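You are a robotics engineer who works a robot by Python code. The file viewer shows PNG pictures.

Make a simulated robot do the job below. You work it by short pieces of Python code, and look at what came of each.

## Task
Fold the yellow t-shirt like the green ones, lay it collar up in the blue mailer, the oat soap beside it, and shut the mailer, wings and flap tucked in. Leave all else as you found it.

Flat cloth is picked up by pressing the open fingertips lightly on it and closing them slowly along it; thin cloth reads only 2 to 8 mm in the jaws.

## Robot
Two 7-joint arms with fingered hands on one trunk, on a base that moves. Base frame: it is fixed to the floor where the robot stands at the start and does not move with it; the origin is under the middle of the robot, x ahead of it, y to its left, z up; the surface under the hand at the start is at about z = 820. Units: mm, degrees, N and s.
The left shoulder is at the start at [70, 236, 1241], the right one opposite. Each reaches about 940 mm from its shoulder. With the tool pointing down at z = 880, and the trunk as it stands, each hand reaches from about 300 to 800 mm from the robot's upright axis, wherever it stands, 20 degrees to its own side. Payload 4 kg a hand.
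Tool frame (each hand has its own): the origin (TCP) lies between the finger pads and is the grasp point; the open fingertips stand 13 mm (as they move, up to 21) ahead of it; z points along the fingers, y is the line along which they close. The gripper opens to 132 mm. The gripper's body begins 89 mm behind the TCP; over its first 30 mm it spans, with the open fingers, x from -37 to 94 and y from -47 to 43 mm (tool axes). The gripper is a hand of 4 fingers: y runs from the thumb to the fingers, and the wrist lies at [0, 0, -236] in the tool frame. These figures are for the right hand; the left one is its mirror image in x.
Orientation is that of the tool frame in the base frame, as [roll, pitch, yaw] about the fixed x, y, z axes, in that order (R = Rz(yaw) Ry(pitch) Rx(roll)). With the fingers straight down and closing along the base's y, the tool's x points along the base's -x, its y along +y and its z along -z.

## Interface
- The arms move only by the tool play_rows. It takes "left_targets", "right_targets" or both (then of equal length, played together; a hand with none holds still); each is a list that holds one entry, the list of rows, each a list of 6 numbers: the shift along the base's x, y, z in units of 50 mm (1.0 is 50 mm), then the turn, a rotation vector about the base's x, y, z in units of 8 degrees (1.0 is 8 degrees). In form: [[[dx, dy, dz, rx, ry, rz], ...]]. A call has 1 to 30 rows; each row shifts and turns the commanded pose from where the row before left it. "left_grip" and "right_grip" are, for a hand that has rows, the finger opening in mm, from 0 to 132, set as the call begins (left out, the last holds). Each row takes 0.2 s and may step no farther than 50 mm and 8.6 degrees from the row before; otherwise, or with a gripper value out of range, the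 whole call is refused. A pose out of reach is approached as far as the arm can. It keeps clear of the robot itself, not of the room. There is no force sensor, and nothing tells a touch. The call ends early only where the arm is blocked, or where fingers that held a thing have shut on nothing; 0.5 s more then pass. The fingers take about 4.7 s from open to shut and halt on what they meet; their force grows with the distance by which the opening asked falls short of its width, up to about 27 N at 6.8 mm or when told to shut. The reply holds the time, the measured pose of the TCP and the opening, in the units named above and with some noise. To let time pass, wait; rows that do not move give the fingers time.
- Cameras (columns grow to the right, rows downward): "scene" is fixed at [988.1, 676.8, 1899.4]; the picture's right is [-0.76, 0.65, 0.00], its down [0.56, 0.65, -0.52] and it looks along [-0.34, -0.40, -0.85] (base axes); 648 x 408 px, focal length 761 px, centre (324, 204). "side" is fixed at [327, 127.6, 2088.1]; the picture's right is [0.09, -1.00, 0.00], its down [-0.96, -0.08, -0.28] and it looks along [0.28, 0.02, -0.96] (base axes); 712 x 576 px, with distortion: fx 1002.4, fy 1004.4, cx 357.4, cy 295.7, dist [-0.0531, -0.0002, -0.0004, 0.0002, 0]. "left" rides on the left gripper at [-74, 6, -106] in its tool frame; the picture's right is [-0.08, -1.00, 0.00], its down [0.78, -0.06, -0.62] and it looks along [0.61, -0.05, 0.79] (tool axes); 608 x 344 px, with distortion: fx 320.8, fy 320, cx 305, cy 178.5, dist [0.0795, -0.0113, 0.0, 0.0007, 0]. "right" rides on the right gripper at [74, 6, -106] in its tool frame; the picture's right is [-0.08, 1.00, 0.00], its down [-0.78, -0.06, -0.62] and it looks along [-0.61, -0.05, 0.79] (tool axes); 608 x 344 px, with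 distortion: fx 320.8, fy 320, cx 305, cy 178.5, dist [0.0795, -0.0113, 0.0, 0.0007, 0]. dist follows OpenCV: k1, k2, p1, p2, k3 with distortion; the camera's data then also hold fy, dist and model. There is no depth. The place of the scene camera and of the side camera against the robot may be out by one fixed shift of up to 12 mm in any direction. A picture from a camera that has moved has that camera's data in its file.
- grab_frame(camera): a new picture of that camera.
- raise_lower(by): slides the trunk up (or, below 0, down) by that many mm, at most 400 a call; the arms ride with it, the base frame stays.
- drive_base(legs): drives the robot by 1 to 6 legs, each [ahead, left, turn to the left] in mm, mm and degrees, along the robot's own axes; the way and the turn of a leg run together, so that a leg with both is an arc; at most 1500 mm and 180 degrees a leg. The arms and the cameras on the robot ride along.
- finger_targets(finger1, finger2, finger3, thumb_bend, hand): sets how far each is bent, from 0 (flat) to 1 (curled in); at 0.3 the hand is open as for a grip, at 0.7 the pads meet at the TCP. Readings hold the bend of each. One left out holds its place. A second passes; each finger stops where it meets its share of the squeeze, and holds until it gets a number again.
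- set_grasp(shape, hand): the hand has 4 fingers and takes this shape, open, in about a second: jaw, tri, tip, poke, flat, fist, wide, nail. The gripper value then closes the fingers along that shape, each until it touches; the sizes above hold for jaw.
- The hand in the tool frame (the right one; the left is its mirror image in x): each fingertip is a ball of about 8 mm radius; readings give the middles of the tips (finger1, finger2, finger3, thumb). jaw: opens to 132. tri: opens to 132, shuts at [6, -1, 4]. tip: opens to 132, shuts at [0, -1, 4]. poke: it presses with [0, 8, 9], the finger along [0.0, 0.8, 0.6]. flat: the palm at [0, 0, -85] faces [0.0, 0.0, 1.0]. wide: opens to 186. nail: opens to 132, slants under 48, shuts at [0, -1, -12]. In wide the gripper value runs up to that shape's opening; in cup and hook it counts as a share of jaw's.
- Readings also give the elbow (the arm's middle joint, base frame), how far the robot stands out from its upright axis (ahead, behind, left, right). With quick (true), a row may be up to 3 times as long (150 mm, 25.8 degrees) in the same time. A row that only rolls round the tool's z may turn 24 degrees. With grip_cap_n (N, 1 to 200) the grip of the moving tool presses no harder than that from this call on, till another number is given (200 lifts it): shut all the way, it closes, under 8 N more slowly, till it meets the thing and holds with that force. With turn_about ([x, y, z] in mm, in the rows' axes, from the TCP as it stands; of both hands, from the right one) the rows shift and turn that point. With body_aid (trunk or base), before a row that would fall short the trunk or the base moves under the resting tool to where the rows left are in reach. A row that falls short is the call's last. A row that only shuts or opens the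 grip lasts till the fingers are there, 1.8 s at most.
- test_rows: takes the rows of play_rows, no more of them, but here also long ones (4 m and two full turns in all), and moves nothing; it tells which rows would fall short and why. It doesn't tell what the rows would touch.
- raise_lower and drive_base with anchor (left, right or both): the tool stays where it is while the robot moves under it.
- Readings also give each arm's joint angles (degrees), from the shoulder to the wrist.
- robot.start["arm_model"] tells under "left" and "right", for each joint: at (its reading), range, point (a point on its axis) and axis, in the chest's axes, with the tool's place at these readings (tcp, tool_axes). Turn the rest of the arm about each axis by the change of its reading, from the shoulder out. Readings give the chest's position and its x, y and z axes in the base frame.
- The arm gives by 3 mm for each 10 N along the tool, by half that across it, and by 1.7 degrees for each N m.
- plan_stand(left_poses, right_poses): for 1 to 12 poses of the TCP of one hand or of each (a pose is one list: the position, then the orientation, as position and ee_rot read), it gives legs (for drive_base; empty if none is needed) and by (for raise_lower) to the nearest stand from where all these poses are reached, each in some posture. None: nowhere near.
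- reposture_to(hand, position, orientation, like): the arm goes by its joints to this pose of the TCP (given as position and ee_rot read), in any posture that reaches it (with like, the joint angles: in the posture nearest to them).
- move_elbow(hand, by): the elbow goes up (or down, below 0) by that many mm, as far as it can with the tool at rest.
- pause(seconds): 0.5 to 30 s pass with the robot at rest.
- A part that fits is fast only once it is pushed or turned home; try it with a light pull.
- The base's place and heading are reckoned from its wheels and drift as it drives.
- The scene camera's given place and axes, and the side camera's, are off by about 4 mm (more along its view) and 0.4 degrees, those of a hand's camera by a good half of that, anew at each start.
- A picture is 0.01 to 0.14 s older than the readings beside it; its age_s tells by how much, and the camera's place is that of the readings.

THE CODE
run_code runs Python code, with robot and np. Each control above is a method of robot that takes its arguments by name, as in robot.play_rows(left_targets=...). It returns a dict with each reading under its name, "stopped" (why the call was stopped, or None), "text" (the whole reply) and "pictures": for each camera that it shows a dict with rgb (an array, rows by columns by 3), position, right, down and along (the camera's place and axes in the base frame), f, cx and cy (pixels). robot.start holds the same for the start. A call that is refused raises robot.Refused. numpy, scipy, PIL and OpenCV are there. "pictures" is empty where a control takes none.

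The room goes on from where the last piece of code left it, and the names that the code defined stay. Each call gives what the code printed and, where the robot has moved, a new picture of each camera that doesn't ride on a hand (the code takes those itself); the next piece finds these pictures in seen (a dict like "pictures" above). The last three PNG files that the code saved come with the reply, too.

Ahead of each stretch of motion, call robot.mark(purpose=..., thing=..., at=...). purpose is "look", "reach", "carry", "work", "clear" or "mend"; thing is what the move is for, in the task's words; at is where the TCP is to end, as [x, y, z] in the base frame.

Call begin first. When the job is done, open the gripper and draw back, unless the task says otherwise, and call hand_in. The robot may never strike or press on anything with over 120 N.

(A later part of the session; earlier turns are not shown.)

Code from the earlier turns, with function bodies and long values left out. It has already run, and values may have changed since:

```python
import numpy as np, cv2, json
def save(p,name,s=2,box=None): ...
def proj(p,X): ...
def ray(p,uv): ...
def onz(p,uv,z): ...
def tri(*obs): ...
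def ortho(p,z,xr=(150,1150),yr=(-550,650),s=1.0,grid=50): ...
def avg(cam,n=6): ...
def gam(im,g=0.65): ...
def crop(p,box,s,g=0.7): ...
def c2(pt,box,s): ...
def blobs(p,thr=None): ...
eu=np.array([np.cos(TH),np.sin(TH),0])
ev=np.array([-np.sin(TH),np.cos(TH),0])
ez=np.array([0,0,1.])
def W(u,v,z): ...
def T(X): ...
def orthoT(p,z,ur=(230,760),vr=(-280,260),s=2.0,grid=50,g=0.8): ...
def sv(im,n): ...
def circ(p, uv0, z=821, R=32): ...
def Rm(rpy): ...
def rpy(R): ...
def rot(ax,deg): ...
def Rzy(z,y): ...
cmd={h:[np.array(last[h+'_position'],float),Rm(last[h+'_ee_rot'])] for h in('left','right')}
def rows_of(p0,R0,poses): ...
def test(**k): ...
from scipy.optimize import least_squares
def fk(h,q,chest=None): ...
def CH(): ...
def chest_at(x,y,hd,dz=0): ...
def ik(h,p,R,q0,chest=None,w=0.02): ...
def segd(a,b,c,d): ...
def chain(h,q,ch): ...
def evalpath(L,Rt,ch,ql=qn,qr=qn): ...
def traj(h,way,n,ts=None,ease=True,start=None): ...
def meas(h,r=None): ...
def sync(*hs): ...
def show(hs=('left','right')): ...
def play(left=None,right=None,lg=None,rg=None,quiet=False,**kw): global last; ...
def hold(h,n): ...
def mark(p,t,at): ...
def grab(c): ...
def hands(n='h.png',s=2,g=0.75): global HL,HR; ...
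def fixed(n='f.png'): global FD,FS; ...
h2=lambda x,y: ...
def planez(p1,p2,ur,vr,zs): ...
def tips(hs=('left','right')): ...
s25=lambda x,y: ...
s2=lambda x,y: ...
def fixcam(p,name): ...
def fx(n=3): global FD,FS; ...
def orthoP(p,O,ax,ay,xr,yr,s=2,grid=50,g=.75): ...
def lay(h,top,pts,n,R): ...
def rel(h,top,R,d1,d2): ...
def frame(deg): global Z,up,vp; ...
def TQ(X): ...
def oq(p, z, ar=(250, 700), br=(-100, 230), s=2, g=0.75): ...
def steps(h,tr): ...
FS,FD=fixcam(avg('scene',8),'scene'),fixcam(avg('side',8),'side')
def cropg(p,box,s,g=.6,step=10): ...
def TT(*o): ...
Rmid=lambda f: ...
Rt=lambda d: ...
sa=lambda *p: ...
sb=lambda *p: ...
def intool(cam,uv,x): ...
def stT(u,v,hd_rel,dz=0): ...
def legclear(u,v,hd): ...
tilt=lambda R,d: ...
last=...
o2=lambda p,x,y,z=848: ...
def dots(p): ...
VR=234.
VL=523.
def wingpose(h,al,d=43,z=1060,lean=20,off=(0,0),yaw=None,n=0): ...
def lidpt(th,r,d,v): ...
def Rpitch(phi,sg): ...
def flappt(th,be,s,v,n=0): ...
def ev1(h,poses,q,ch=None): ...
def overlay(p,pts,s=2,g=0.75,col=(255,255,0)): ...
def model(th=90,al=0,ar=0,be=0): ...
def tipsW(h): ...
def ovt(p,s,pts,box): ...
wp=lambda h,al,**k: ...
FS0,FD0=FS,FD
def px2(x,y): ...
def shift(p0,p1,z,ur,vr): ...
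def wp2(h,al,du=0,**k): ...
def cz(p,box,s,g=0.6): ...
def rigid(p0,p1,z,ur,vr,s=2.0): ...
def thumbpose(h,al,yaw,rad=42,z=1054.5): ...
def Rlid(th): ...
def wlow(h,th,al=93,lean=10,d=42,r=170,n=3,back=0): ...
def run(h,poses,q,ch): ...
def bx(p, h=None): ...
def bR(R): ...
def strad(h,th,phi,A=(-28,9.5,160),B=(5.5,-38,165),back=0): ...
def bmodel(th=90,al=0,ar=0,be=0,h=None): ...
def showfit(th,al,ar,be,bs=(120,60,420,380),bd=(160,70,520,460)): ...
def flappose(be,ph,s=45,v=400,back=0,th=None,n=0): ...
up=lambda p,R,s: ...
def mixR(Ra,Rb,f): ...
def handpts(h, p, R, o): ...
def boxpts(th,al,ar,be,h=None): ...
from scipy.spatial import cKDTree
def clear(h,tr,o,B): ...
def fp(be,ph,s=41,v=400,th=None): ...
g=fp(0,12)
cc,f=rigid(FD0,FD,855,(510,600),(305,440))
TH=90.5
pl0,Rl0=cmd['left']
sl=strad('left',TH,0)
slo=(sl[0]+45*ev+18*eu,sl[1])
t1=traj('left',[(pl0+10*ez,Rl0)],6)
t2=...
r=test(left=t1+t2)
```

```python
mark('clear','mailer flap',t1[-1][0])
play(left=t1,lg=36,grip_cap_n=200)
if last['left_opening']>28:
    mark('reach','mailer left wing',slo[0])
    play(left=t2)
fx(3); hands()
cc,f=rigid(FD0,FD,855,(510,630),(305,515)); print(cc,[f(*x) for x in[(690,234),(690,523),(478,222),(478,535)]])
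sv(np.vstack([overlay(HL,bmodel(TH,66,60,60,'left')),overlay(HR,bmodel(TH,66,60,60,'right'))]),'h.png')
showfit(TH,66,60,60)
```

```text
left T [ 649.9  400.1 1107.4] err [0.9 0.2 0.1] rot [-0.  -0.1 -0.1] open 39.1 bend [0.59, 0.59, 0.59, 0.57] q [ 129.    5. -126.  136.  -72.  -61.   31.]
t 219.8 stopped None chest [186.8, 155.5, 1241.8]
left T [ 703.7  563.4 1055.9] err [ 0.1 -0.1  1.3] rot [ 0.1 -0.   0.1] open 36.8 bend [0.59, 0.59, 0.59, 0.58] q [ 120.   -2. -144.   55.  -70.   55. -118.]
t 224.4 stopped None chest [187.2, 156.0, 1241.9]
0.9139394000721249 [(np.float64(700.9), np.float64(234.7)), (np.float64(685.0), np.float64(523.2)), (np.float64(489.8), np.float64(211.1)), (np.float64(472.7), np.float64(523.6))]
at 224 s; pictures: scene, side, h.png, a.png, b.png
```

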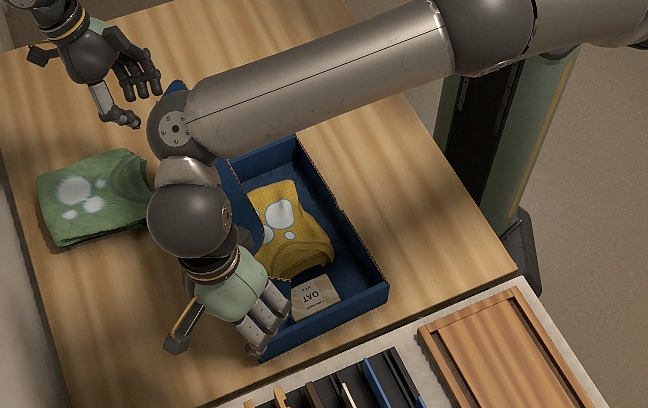

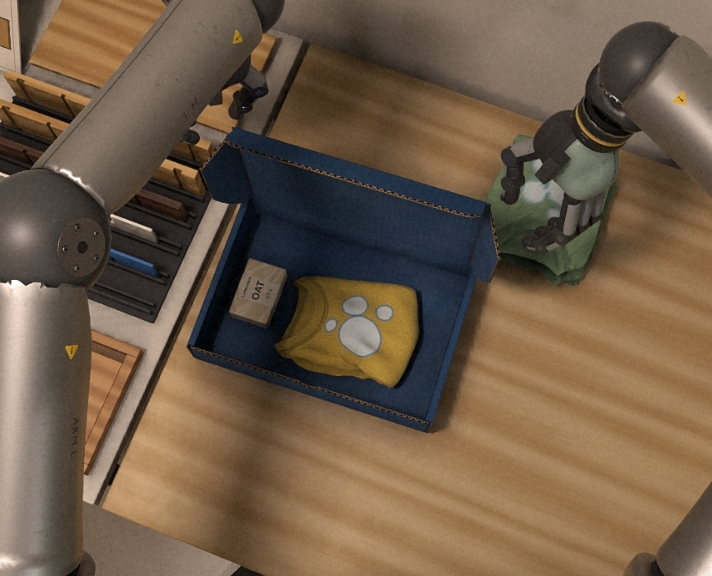

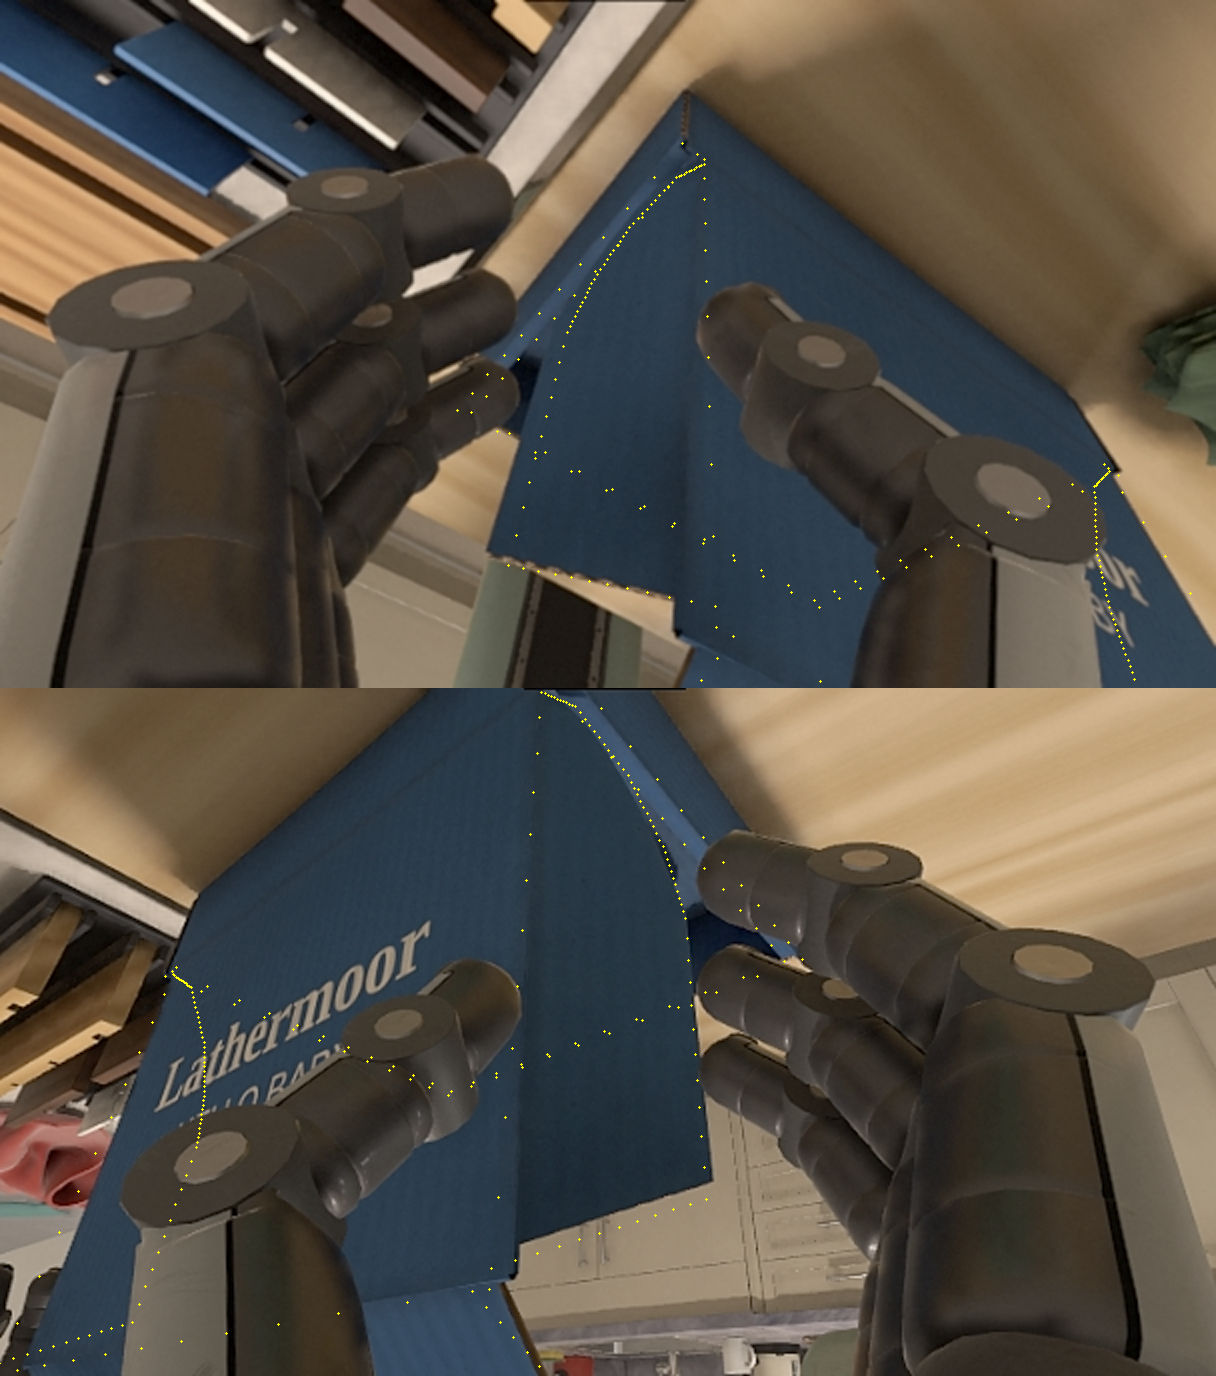

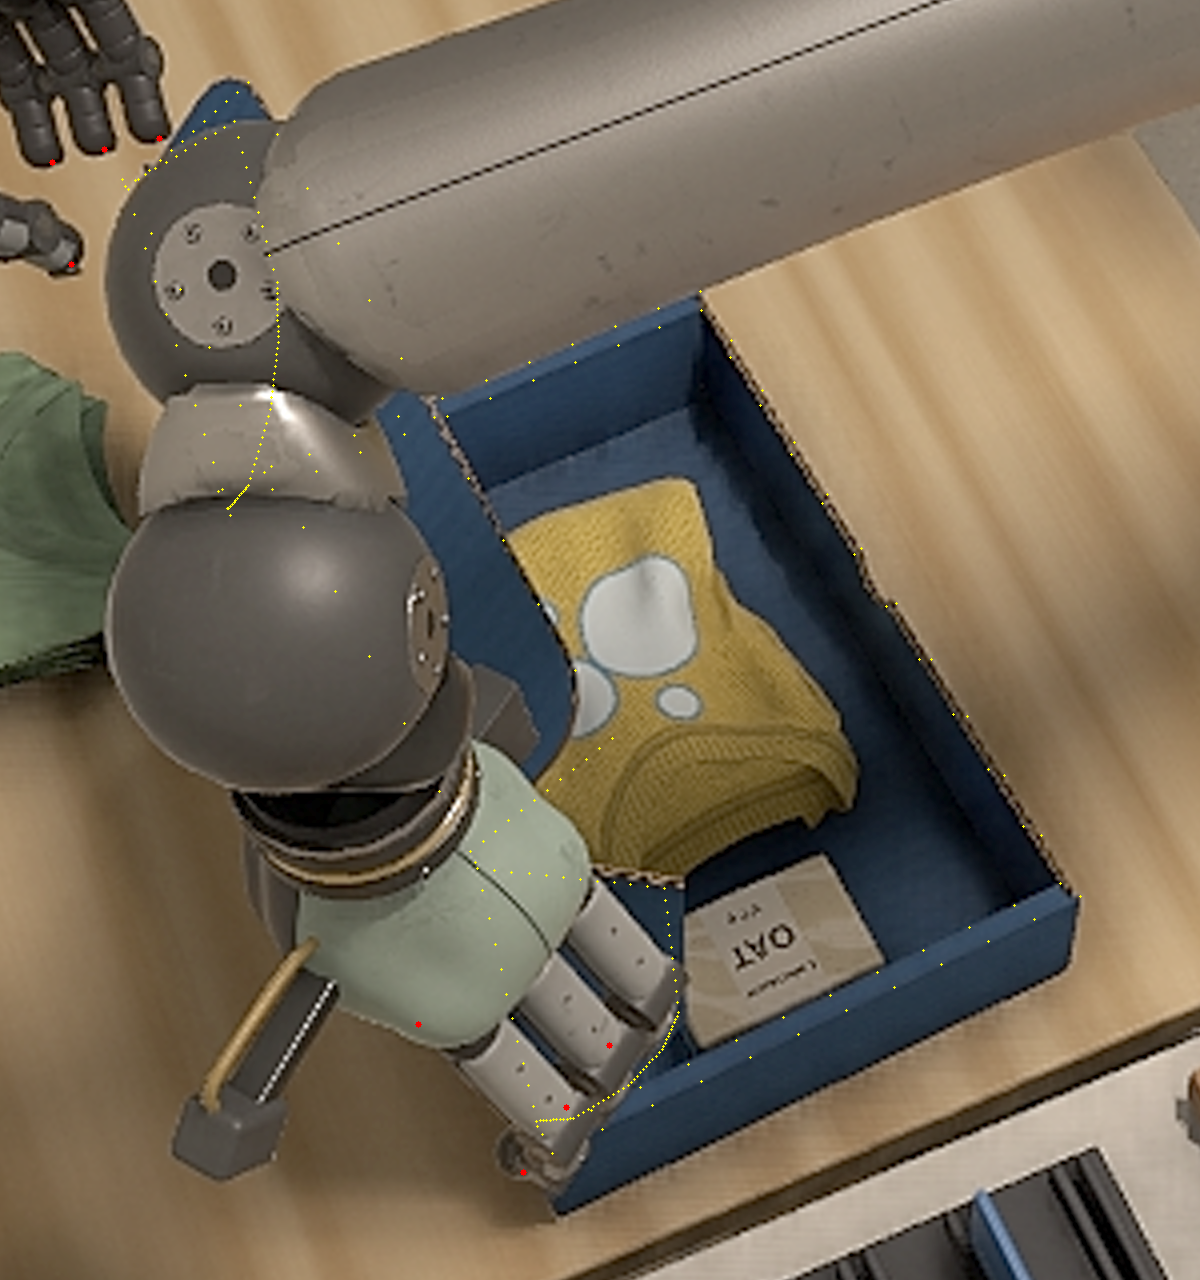

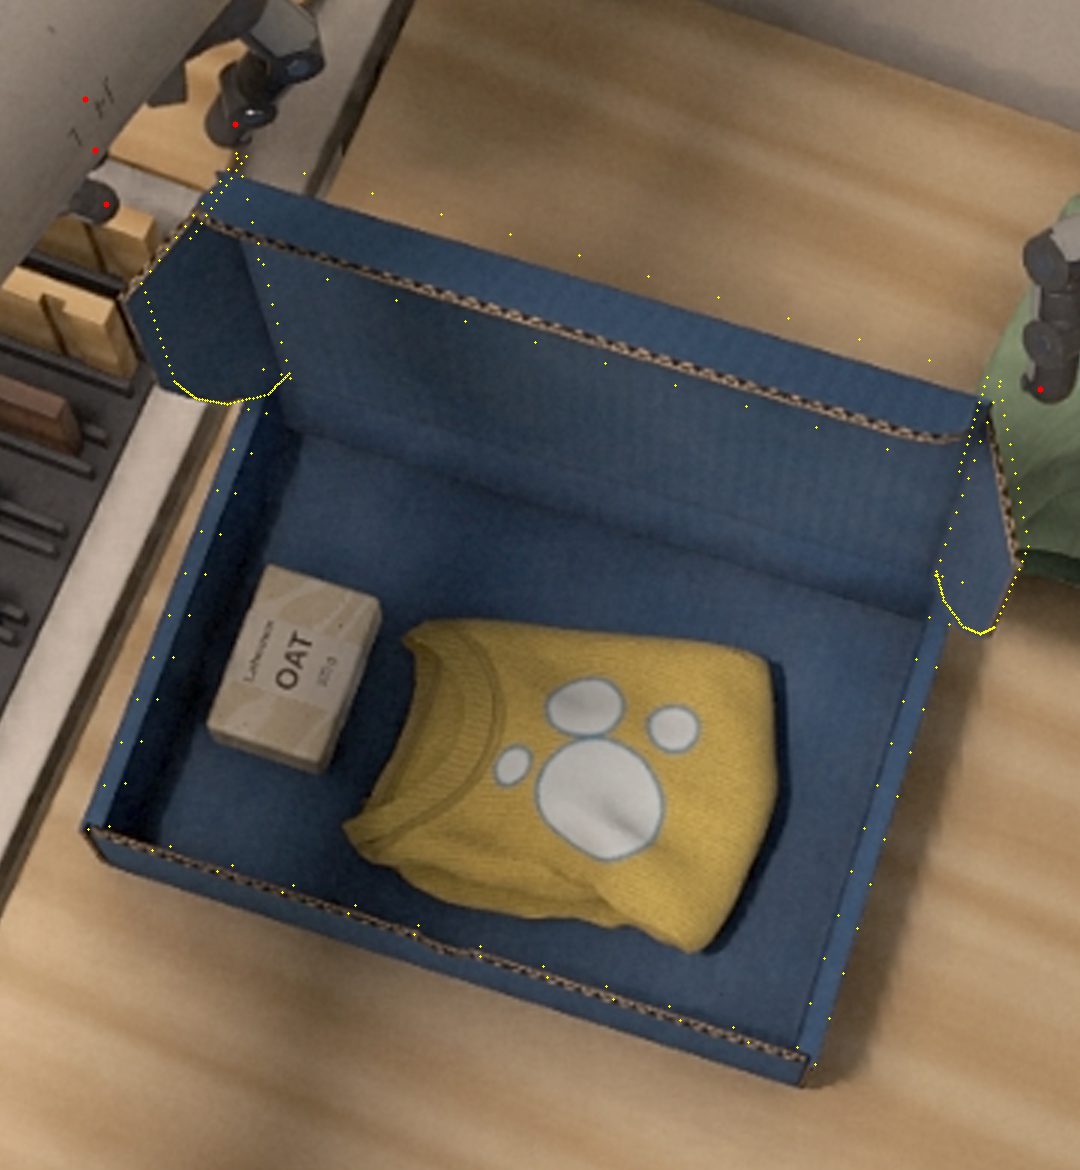

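```python
BOX={'c':np.array([693.0,378.0]),'yaw':3.05}
def pxs(x,y,s,x0,y0): return np.array([(x+.5)/s-.5+x0,(y+.5)/s-.5+y0])
def pline(p,a,b,uv):
    A,B=proj(p,np.array([a,b])); d=(B-A)/np.linalg.norm(B-A); e=uv-A; return e[0]*d[1]-e[1]*d[0]
def res(x):
    th,be=x; r=[]
    r+=list(proj(FD,bx(lidpt(th,212,-1.5,VL+1))[None])[0]-pxs(218,174,3,160,70))
    for uv in[(420,229),(700,315),(900,377)]: r.append(pline(FD,bx(lidpt(th,212,-1.5,VL)),bx(lidpt(th,212,-1.5,VR)),pxs(*uv,3,160,70)))
    for uv in[(410,284),(660,359),(900,432)]: r.append(pline(FD,bx(flappt(th,be,56,VL)),bx(flappt(th,be,56,VR)),pxs(*uv,3,160,70)))
    for uv in[(445,425),(500,535),(550,620)]: r.append(pline(FS,bx(flappt(th,be,56,VL)),bx(flappt(th,be,56,VR)),pxs(*uv,4,120,60)))
    return np.array(r)
o=least_squares(res,[88,45]); print(o.x,o.fun.round(1)); TH,BE=o.x
for h,p,s,v0,obs in(('left',HL,1,VL,[(673,598),(489,551),(686,92),(683,146)]),('right',HR,-1,VR,[(519,555),(712,493)])):
    def rs(x):
        a=np.radians(x[3]); off=W(*x[:3])
        P=[lidpt(TH,206,0,v0),lidpt(TH,186,54.5*np.sin(a),v0+s*54.5*np.cos(a))]
        if h=='left': P+=[W(692,535,822),W(692,535,889)]
        uv=proj(p,np.array([bx(q)+off for q in P]))
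        return np.r_[(uv-np.array([px2(*q) for q in obs])).ravel(),0.4*x[:3]]
    o=least_squares(rs,[0,0,0,62]); print(h,o.x.round(1),o.fun.round(1))
showfit(TH,64,60,BE)
```

```text
[87.64745106 37.40492587] [ 1.1 -0.3  1.   0.1 -0.7  0.  -0.  -0.4 -0.5  0.9  0.4]
left [-1.4 -1.3 -6.9 62.4] [ 0.4  0.7 -0.   0.  -0.4 -0.2 -0.5 -0.9 -0.6 -0.5 -2.7]
right [ 1.5 -0.1 -5.  63.7] [ 0.2  0.6 -0.1 -0.3  0.6 -0.  -2. ]
at 224 s; pictures: a.png, b.png
```

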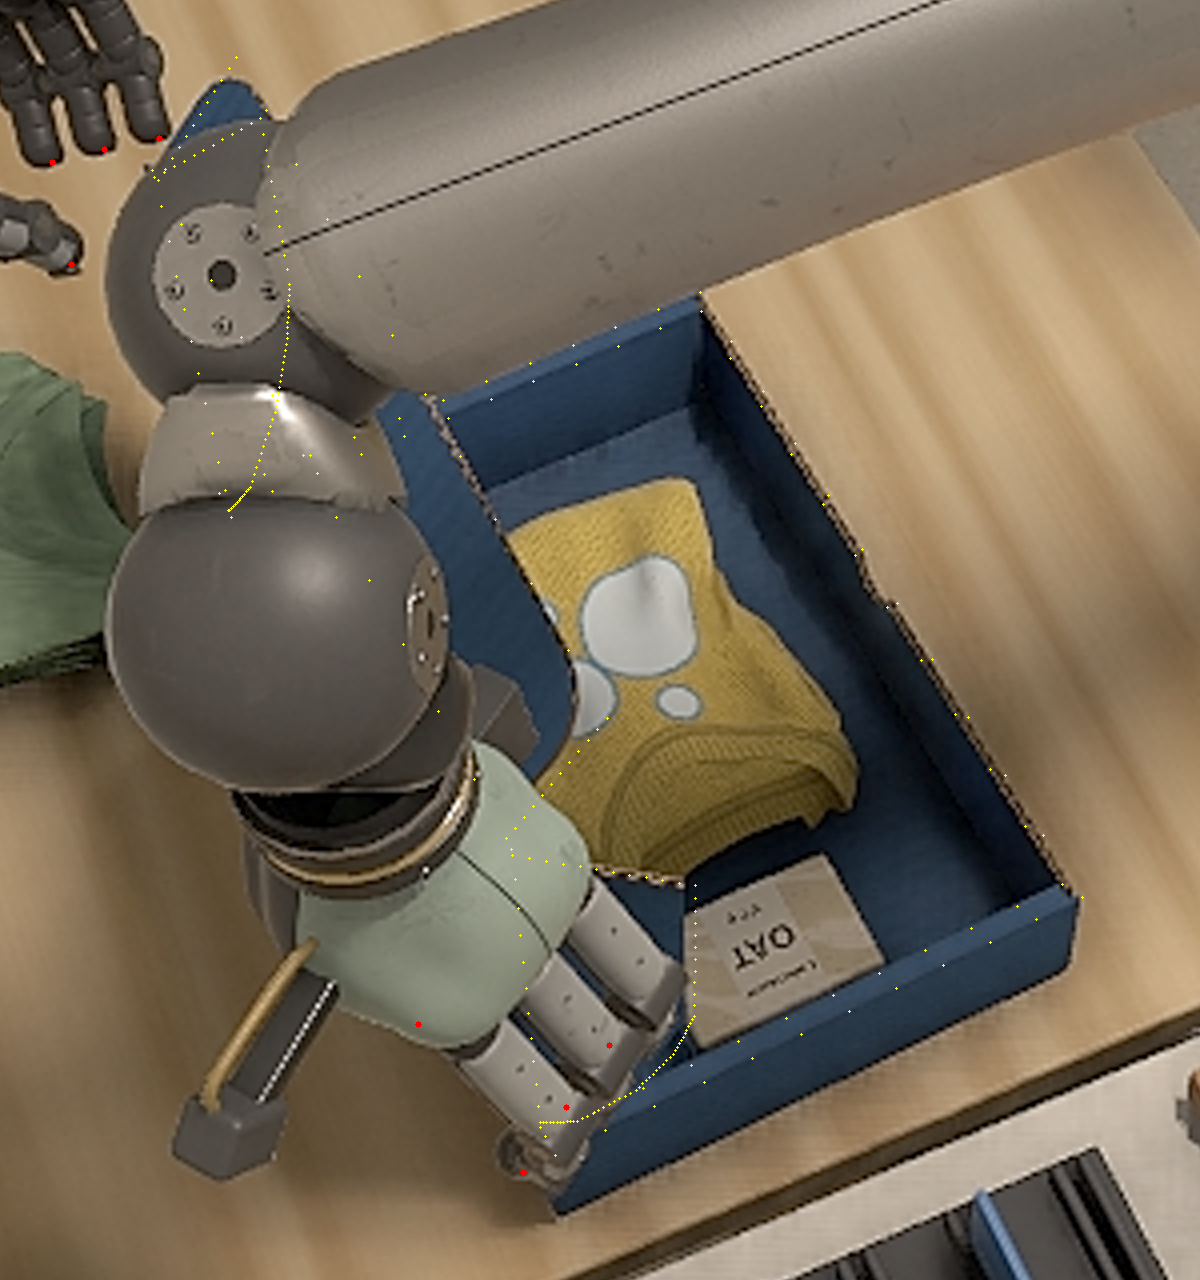

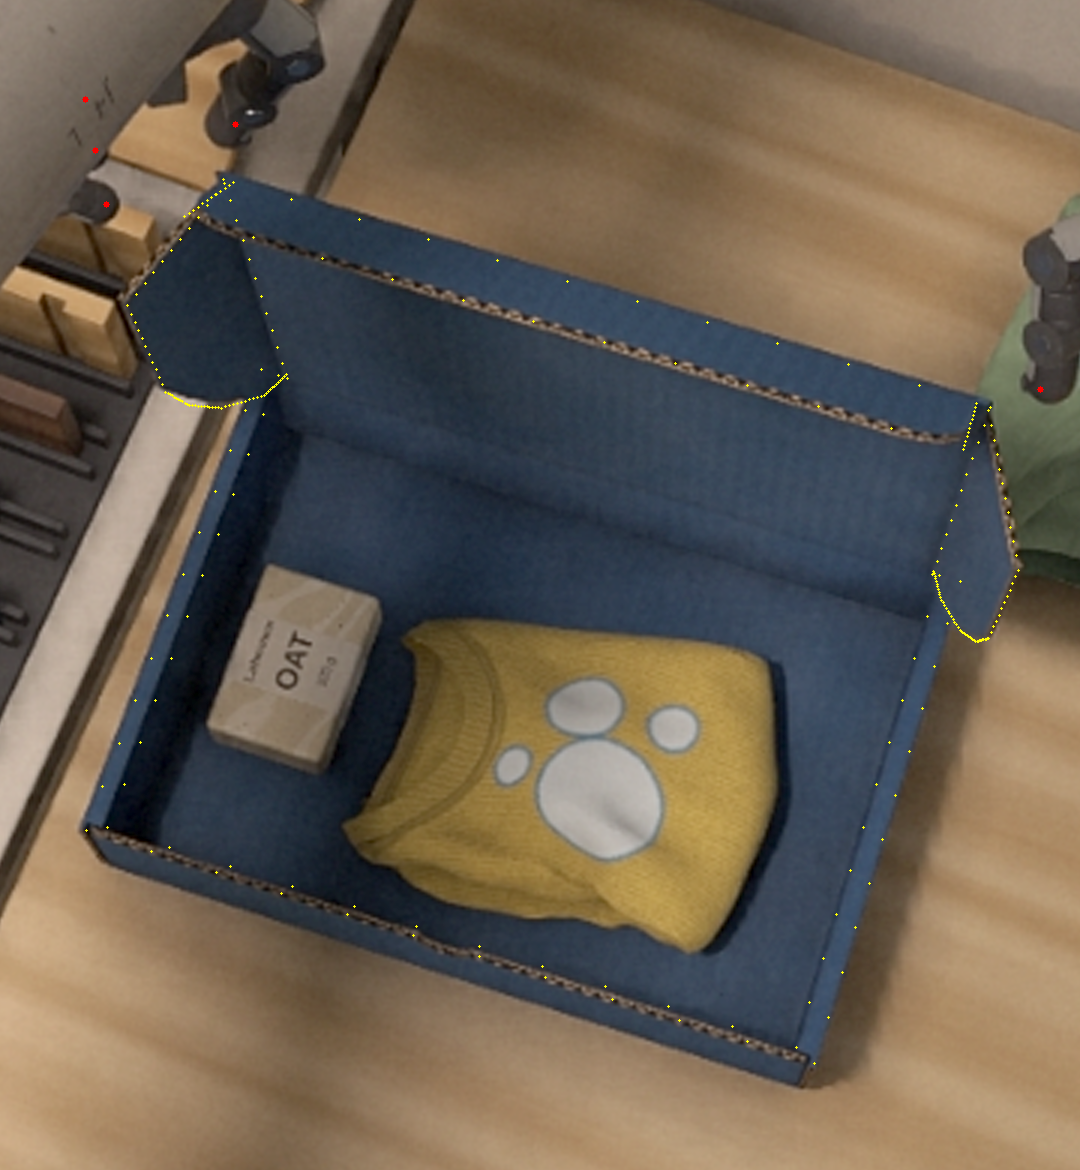

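```python
HOFF={'left':np.array([0.,0.,-3.]),'right':np.array([0.5,0.5,-2.])}
TH=88.0
qL=np.array(last['left_joint angles']); qR=np.array(last['right_joint angles'])
def spath(h,ths,p0,p1,A,B):
    f=(TH-np.array(ths))/(TH-22)
    return [strad(h,t,p0+(p1-p0)*x,A=A,B=B) for t,x in zip(ths,f)]
def clear2(h,S,ths,al=99,be=36):
    out={}
    for (p,R,o),t in zip(S,ths):
        B=boxpts(t,al,al,be,h); c,r=handpts(h,p,R,o)
        for k in('flap','walls','lid','wl' if h=='left' else 'wr'):
            d=cKDTree(B[k]).query(c)[0]-r-1.5
            if k in('lid',): d=np.delete(d,[36,37]) # thumb tip
            if k in('wl','wr'): d=np.delete(d,[0,1] if h=='right' else [24,25])
            out.setdefault(k,[]).append(int(round(d.min())))
    print('  ',h,out)
ths=[88,75,60,45,33,22]
for A,B,pl,pr in[((-26,9.5,160),(3,-38,165),(0,45),(20,75)),((-26,9.5,178),(3,-38,160),(12,50),(20,72)),((-26,9.5,182),(3,-38,158),(15,50),(20,68))]:
    SL=spath('left',ths,*pl,A,B); SR=spath('right',ths,*pr,A,B)
    print(A,B,'open',round(SL[0][2],1),'z0',T(SL[0][1][:,2]).round(2),'z1',T(SL[-1][1][:,2]).round(2))
    clear2('left',SL,ths); clear2('right',SR,ths)
    for h,S,q in(('left',SL,qL),('right',SR,qR)):
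        E,Q=run(h,[s[:2] for s in S],q,CH()); print('  ',h,E,Q[0].round(),Q[-2].round(),Q[-1].round())
```

```text
(-26, 9.5, 160) (3, -38, 165) open 32.9 z0 [-0.06  0.05 -1.  ] z1 [ 0.52 -0.53 -0.67]
   left {'flap': [-6, 7, 15, 23, 26, 29], 'walls': [150, 140, 114, 80, 48, 17], 'lid': [3, 4, 6, 7, 8, 9], 'wl': [7, 9, 8, 7, 6, 5]}
   right {'flap': [16, 24, 28, 33, 36, 39], 'walls': [139, 126, 103, 72, 45, 17], 'lid': [6, 7, 9, 9, 9, 10], 'wr': [8, 7, 5, 3, 0, -3]}
   left [0, 0, 0, 0, 0, 0] [ 124.    5. -134.   72.  -67.   45. -102.] [  84.   69.  -90.  125.  -46.    1. -122.] [  69.   74.  -84.  124.  -36.    4. -137.]
   right [0, 0, 0, 0, 0, 0] [ 122.   34. -122.   94.  -64.   42.  -66.] [  66.   77.  -80.  137.  -37.   -2. -101.] [  52.   78.  -76.  135.  -29.   -0. -119.]
(-26, 9.5, 178) (3, -38, 160) open 35.8 z0 [ 0.18 -0.32 -0.93] z1 [ 0.52 -0.72 -0.46]
   left {'flap': [-1, 2, 5, 8, 10, 12], 'walls': [148, 135, 110, 76, 45, 15], 'lid': [-2, -1, 1, 3, 4, 2], 'wl': [8, 7, 5, 4, 2, 1]}
   right {'flap': [2, 5, 9, 13, 17, 20], 'walls': [142, 131, 110, 76, 45, 15], 'lid': [0, 2, 4, 0, -4, -4], 'wr': [7, 5, 2, -1, -5, -8]}
   left [0, 0, 0, 0, 0, 0] [ 117.   32. -116.   87.  -59.   32. -102.] [  68.   76.  -84.  120.  -29.   17. -148.] [  61.   76.  -85.  117.  -21.   22. -161.]
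   right [0, 0, 0, 0, 0, 0] [ 117.   53. -108.  115.  -60.   15.  -64.] [  52.   82.  -76.  141.  -21.   -7. -129.] [  43.   81.  -74.  138.  -17.   -3. -146.]
(-26, 9.5, 182) (3, -38, 158) open 38.1 z0 [ 0.23 -0.4  -0.89] z1 [ 0.52 -0.75 -0.4 ]
   left {'flap': [-1, 0, 3, 5, 7, 9], 'walls': [145, 133, 108, 75, 44, 14], 'lid': [-3, -2, 0, 2, 3, 1], 'wl': [8, 7, 5, 3, 2, 0]}
   right {'flap': [0, 2, 6, 9, 12, 15], 'walls': [142, 132, 108, 75, 44, 14], 'lid': [-2, 0, 3, 0, -5, -7], 'wr': [7, 5, 2, 0, -5, -8]}
   left [0, 0, 0, 0, 0, 0] [ 114.   37. -112.   89.  -56.   31. -103.] [  66.   76.  -84.  119.  -25.   21. -152.] [  61.   76.  -87.  116.  -17.   26. -165.]
   right [0, 0, 0, 2, 0, 0] [ 115.   56. -105.  119.  -58.    9.  -64.] [  41.   83.  -69.  143.  -15.  -11. -137.] [  34.   82.  -69.  140.  -10.   -7. -154.]
at 224 s; pictures: none, as the robot has not moved
```

```python
A,B=(-26,9.5,167),(3,-38,166)
pl,pr=(11,48),(20,72)
SL=spath('left',ths,*pl,A,B); SR=spath('right',ths,*pr,A,B)
print('open',SL[0][2]); clear2('left',SL,ths); clear2('right',SR,ths)
for h,S,q in(('left',SL,qL),('right',SR,qR)):
    E,Q=run(h,[s[:2] for s in S],q,CH()); print('  ',h,E,Q[0].round(),Q[-2].round(),Q[-1].round())
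app={}
for h,S,s in(('left',SL,1),('right',SR,-1)):
    g=S[0][:2]; app[h]=traj(h,[(g[0]+s*22*ev+6*eu,mixR(cmd[h][1],g[1],.75)),g],7)
    clear(h,app[h],33,{k:v for k,v in boxpts(TH,62,62,37,h).items() if k in('flap','lid')})
N=18; s_=np.arange(1,N+1)/N; s_=0.5*s_+0.5*(1-np.cos(np.pi*s_))/2
thl=TH+(24-TH)*s_
low={'left':[x[:2] for x in spath('left',thl,*pl,A,B)],'right':[x[:2] for x in spath('right',thl,*pr,A,B)]}
print([steps(h,app[h]+low[h]) for h in app])
r=test(**{h:app[h]+low[h] for h in app})
```

```text
open 32.67790445549224
   left {'flap': [9, 12, 15, 18, 21, 23], 'walls': [149, 138, 115, 81, 49, 17], 'lid': [3, 5, 6, 7, 7, 8], 'wl': [8, 8, 7, 6, 4, 3]}
   right {'flap': [13, 17, 21, 25, 28, 31], 'walls': [142, 130, 107, 78, 49, 17], 'lid': [5, 6, 7, 6, 4, 5], 'wr': [8, 6, 4, 2, 0, -4]}
   left [0, 0, 0, 0, 0, 0] [ 122.   12. -131.   70.  -64.   50. -105.] [  79.   71.  -87.  123.  -42.    8. -130.] [  66.   75.  -84.  122.  -32.   10. -145.]
   right [0, 0, 0, 0, 0, 0] [ 122.   40. -118.  100.  -63.   35.  -65.] [  64.   78.  -79.  140.  -34.   -7. -107.] [  50.   79.  -75.  138.  -25.   -5. -126.]
left lid [29, 23, 15, 8, 4, 1, 0]
left flap [27, 23, 19, 14, 11, 10, 9]
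right lid [22, 16, 9, 5, 2, 1, 0]
right flap [40, 34, 26, 20, 17, 15, 13]
[(np.float64(13.2), np.float64(3.9)), (np.float64(13.1), np.float64(4.1))]
every row is in reach
left fingertips at the last pose, as now bent (base frame): [[684.0, 360.0, 934.0], [663.0, 357.0, 925.0], [641.0, 355.0, 917.0], [652.0, 321.0, 964.0]]
right fingertips at the last pose, as now bent (base frame): [[619.0, 54.0, 924.0], [597.0, 59.0, 920.0], [575.0, 65.0, 918.0], [599.0, 91.0, 964.0]]
at 224 s; pictures: scene, side
```

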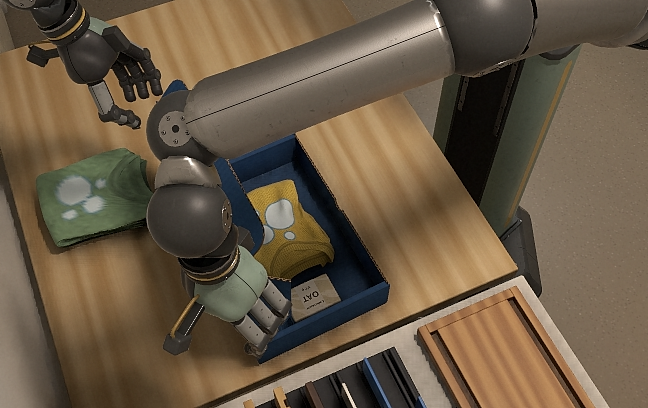

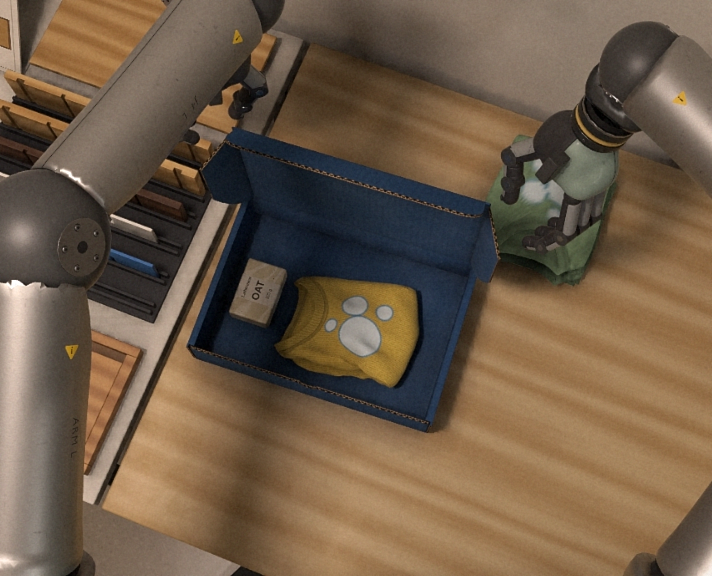

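```python
mark('work','mailer wings',app['right'][-1][0])
play(**app,lg=33,rg=33)
print(last['left_fingertips'],last['right_fingertips'])
fx(2); hands()
sv(np.vstack([overlay(HL,bmodel(TH,98,98,38,'left')),overlay(HR,bmodel(TH,98,98,38,'right'))]),'h.png')
showfit(TH,98,98,38)
```

```text
left T [ 674.8  519.  1054.4] err [0.1 1.  0.8] rot [ 0.  -0.   0.1] open 33.1 bend [0.6, 0.6, 0.58, 0.6] q [ 121.   13. -128.   70.  -68.   48. -107.]
right T [ 690.2  236.2 1053.1] err [-0.2 -0.9  0.4] rot [0.2 0.4 0.3] open 34.2 bend [0.6, 0.6, 0.59, 0.6] q [ 125.   39. -122.  101.  -60.   36.  -64.]
t 226.2 stopped None chest [187.2, 156.1, 1241.9]
[[-23.4, 24.3, 5.4], [-0.3, 23.6, 4.8], [22.4, 27.1, 7.1], [0.4, -26.6, 3.2]] [[23.0, 25.5, 5.0], [-0.2, 25.3, 4.3], [-23.3, 26.7, 6.1], [0.0, -26.0, 4.2]]
at 226 s; pictures: scene, side, h.png, a.png, b.png
```

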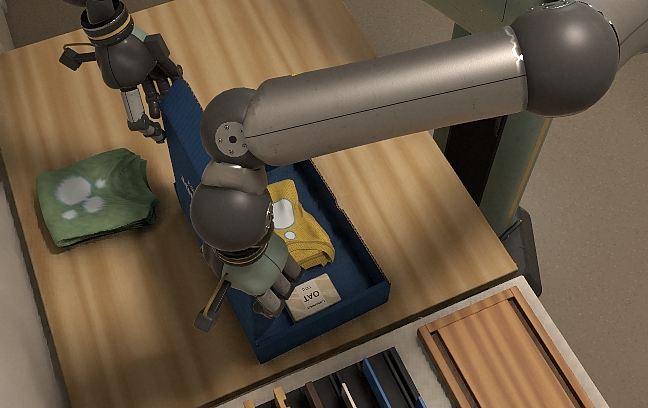

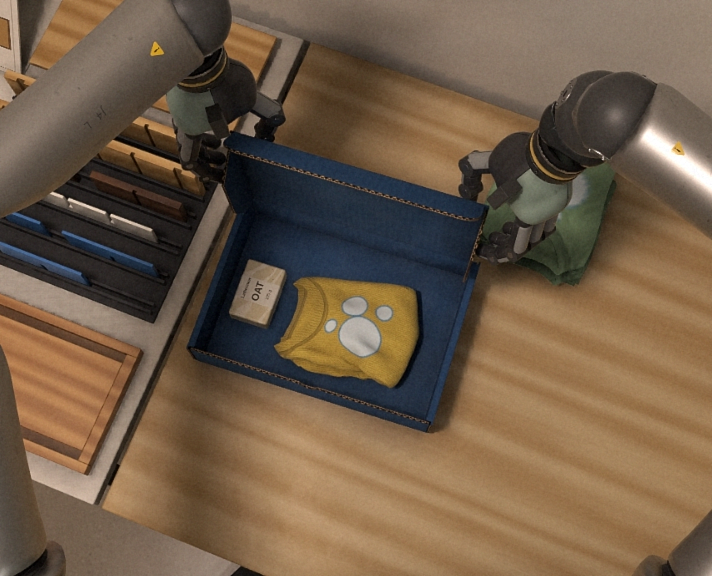

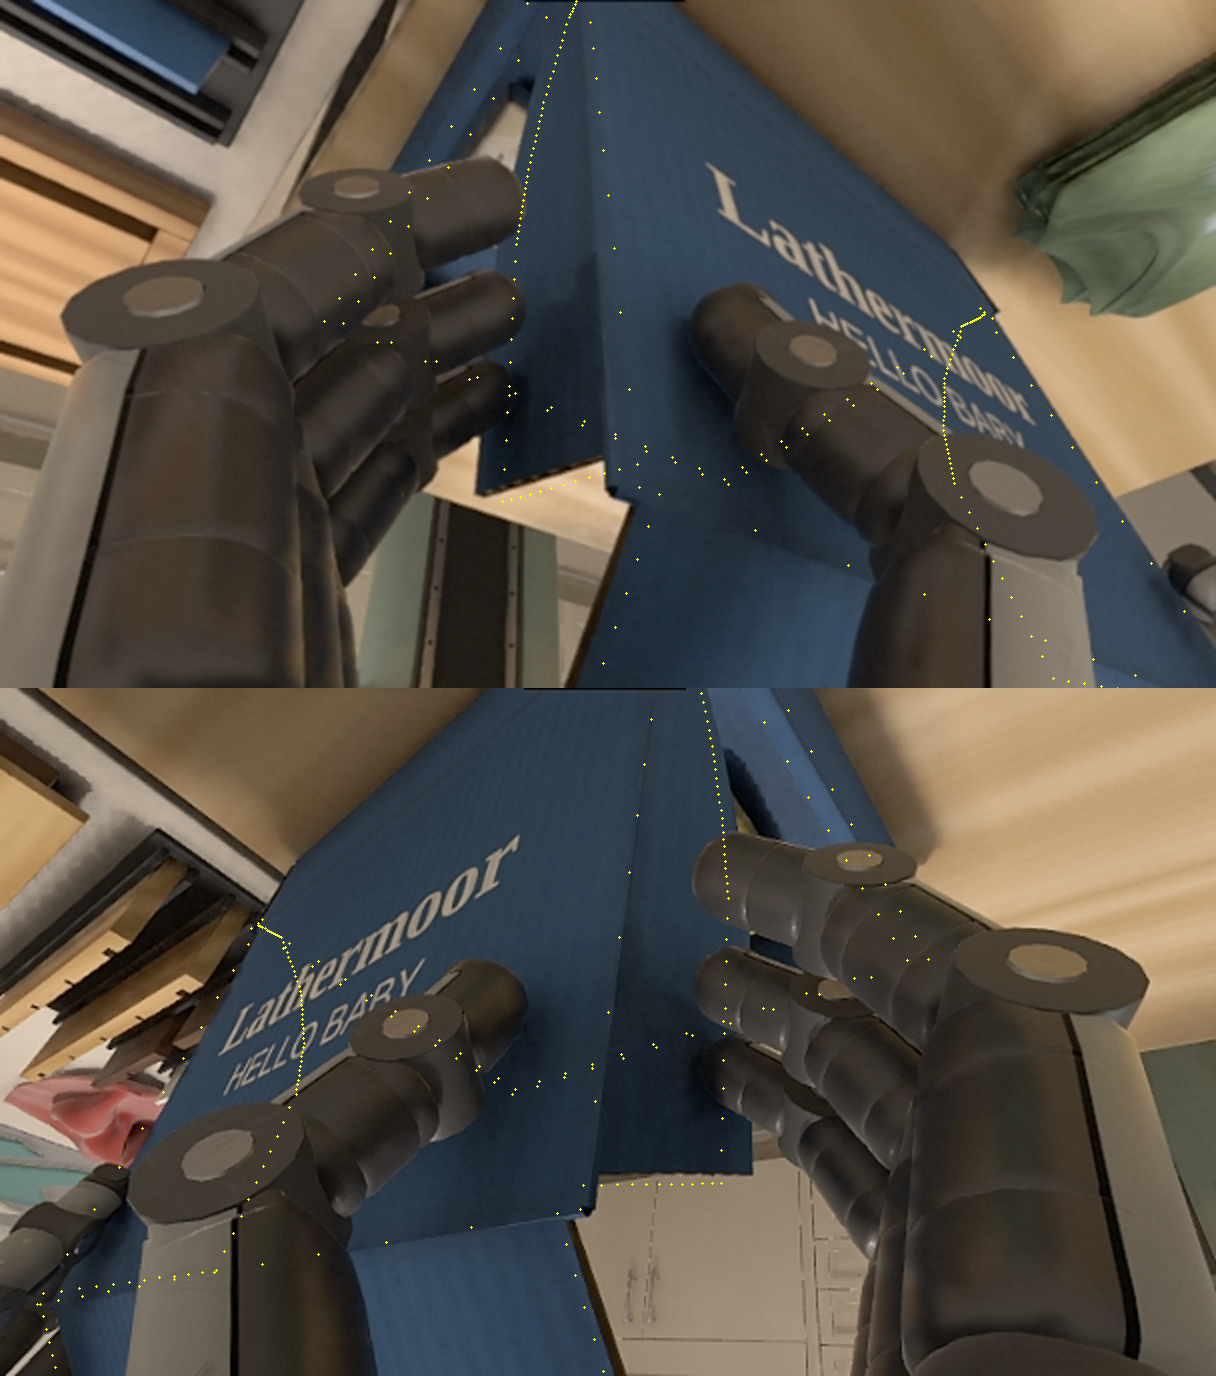

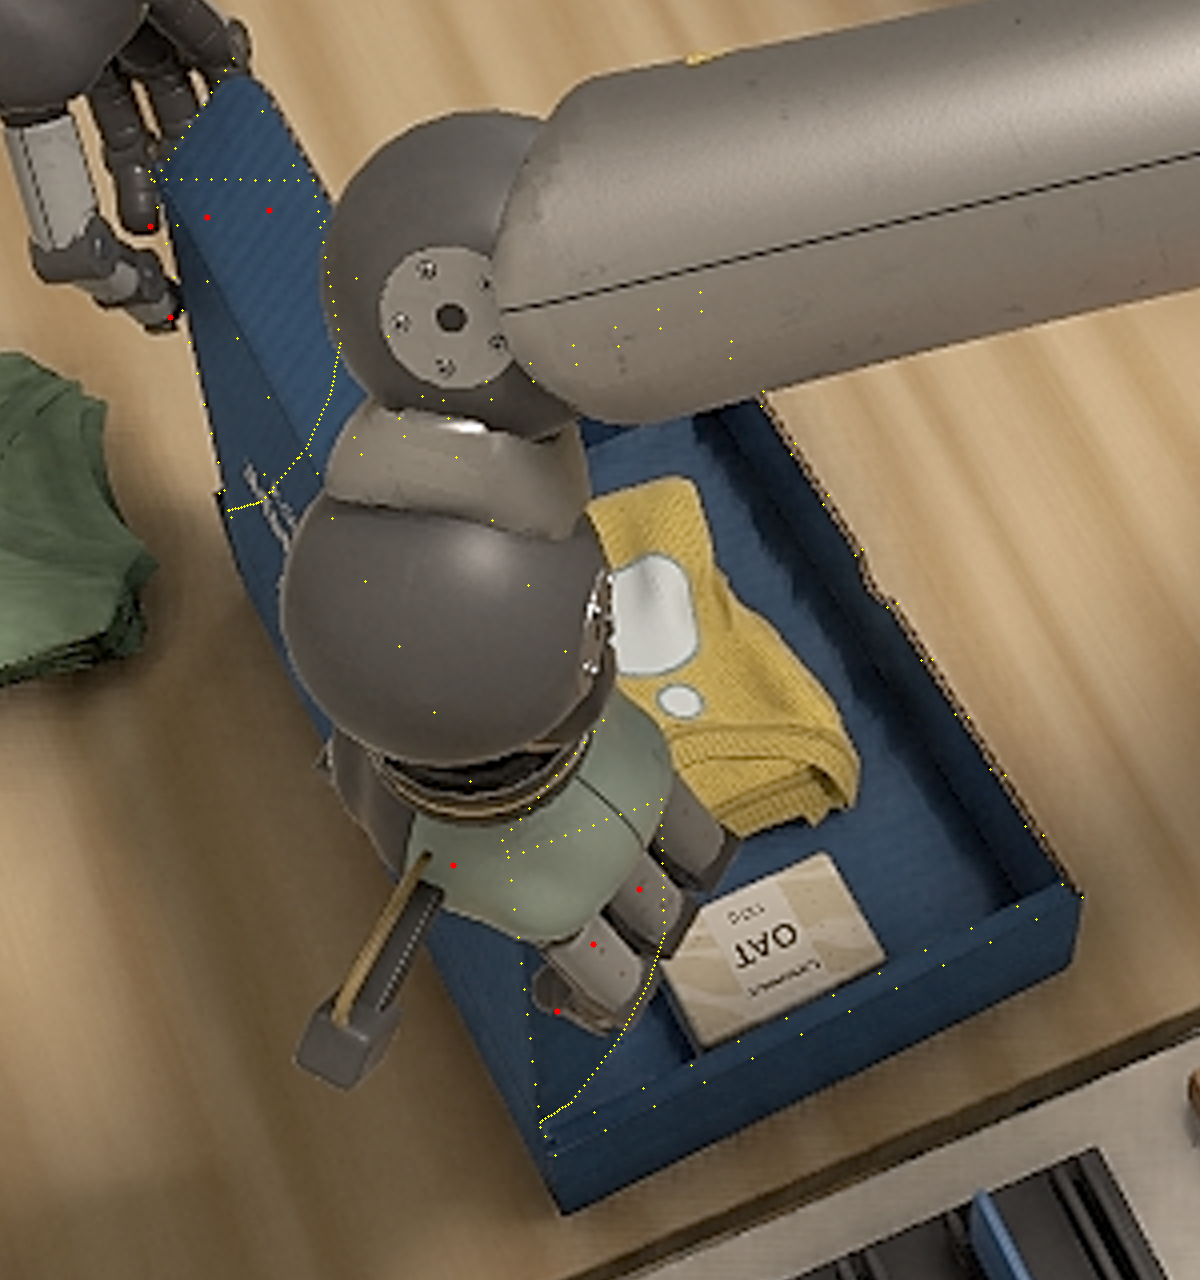

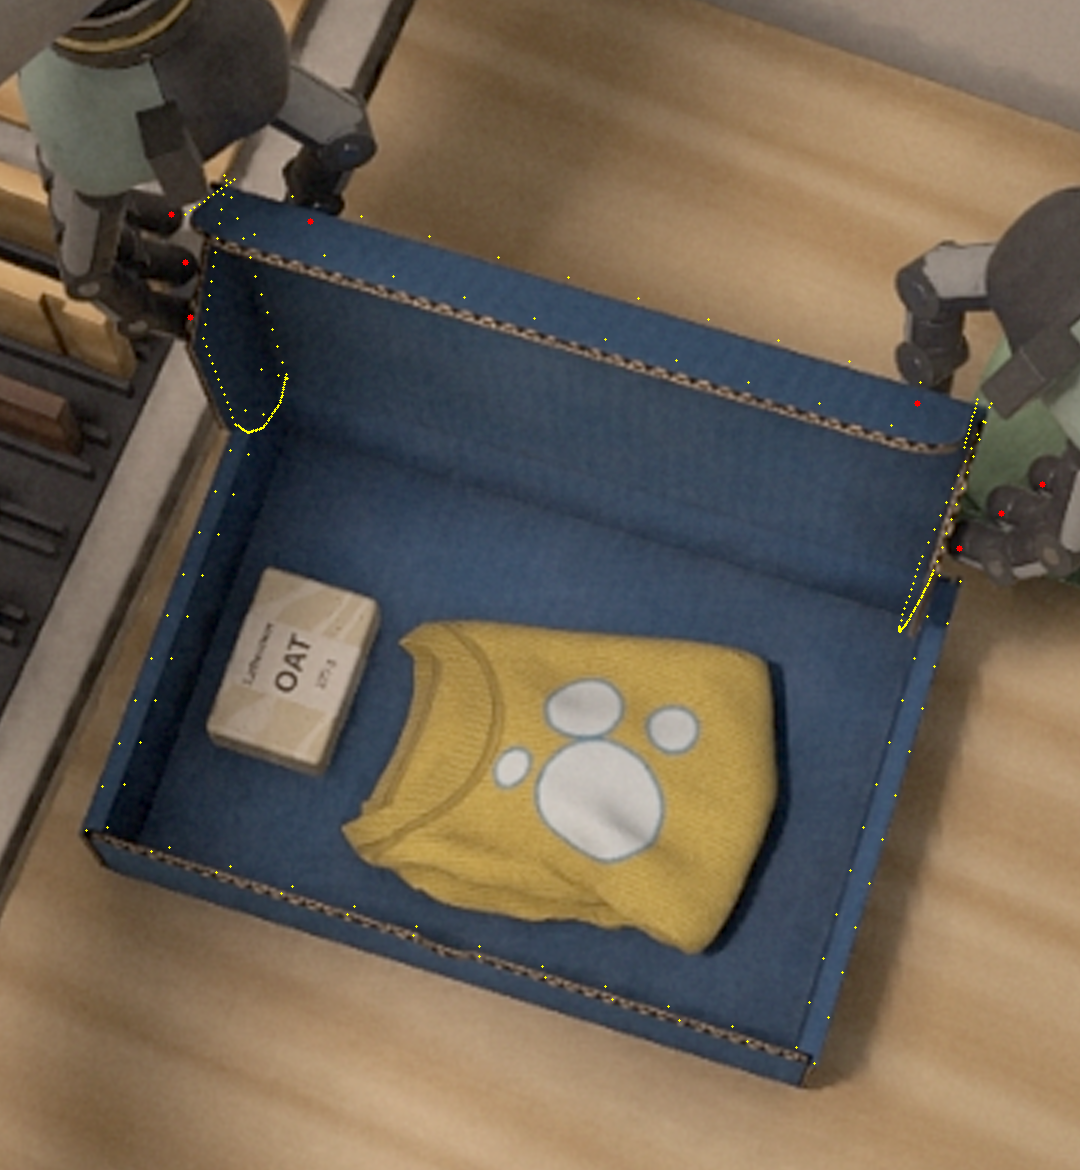

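```python
for h,p,s,v0,obs in(('left',HL,1,VL,[(604,459),(479,493)]),('right',HR,-1,VR,[(599,1173-688),(752,1173-688)])):
    def rs(x):
        a=np.radians(x[3]); off=W(*x[:3])
        P=[lidpt(87.3,202,0,v0),lidpt(87.3,182,54.5*np.sin(a),v0+s*54.5*np.cos(a))]
        uv=proj(p,np.array([bx(q)+off for q in P]))
        return np.r_[(uv-np.array([px2(*q) for q in obs])).ravel(),0.4*x[:3]]
    o=least_squares(rs,[0,0,0,92]); print(h,o.x.round(1),o.fun.round(1))
A2,B2=(-30,9.5,167),(-1,-38,166)
def lowrows(t0,t1,N,ramp=False):
    s_=np.arange(1,N+1)/N; s_=0.5*s_+0.5*(1-np.cos(np.pi*s_))/2
    out={'left':[],'right':[]}
    for i,t in enumerate(t0+(t1-t0)*s_):
        f=min(1,(i+1)/4) if ramp else 1
        a=np.array(A)*(1-f)+np.array(A2)*f; b=np.array(B)*(1-f)+np.array(B2)*f
        out['left'].append(spath('left',[t],*pl,a,b)[0][:2]); out['right'].append(spath('right',[t],*pr,a,b)[0][:2])
    return out
L1=lowrows(TH,44,14,True); L2=lowrows(44,24,7)
r=test(**{h:L1[h]+L2[h] for h in L1})
if 'every row' in r['text']:
    mark('work','mailer lid',L2['right'][-1][0])
    play(**L1)
    print(last['left_fingertips'],last['right_fingertips'])
    fx(2); hands()
    sv(np.vstack([overlay(HL,bmodel(44,98,98,38,'left')),overlay(HR,bmodel(44,98,98,38,'right'))]),'h.png')
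    showfit(44,98,98,38)
```

```text
left [-3.2  1.5 -1.8 96.5] [ 0.4 -1.  -0.3  1.4 -1.3  0.6 -0.7]
right [-0.   0.1 -0.2 91.7] [-0.  -0.3  0.1  0.4 -0.   0.1 -0.1]
every row is in reach
left fingertips at the last pose, as now bent (base frame): [[683.0, 355.0, 935.0], [661.0, 352.0, 927.0], [641.0, 351.0, 917.0], [651.0, 319.0, 963.0]]
right fingertips at the last pose, as now bent (base frame): [[620.0, 58.0, 925.0], [598.0, 63.0, 922.0], [576.0, 69.0, 917.0], [600.0, 94.0, 963.0]]
left T [563.1 509.  996.2] err [-1.5  1.   0.9] rot [-0.2  0.1  0.2] open 31.6 bend [0.6, 0.6, 0.6, 0.61] q [ 113.   62. -119.  122.  -39.   12. -113.]
right T [581.2 236.3 994.3] err [-0.5 -0.7  1. ] rot [ 0.2  0.1 -0. ] open 33.6 bend [0.6, 0.6, 0.6, 0.6] q [ 112.   72. -121.  140.  -34.   -4.  -86.]
t 229.7 stopped None chest [185.2, 156.6, 1241.9]
[[-23.4, 24.3, 5.4], [-0.3, 23.6, 4.8], [23.9, 25.0, 4.7], [0.4, -26.6, 3.2]] [[23.0, 25.5, 5.0], [-0.2, 25.3, 4.3], [-22.9, 25.0, 4.1], [0.0, -26.0, 4.2]]
at 230 s; pictures: scene, side, h.png, a.png, b.png
```

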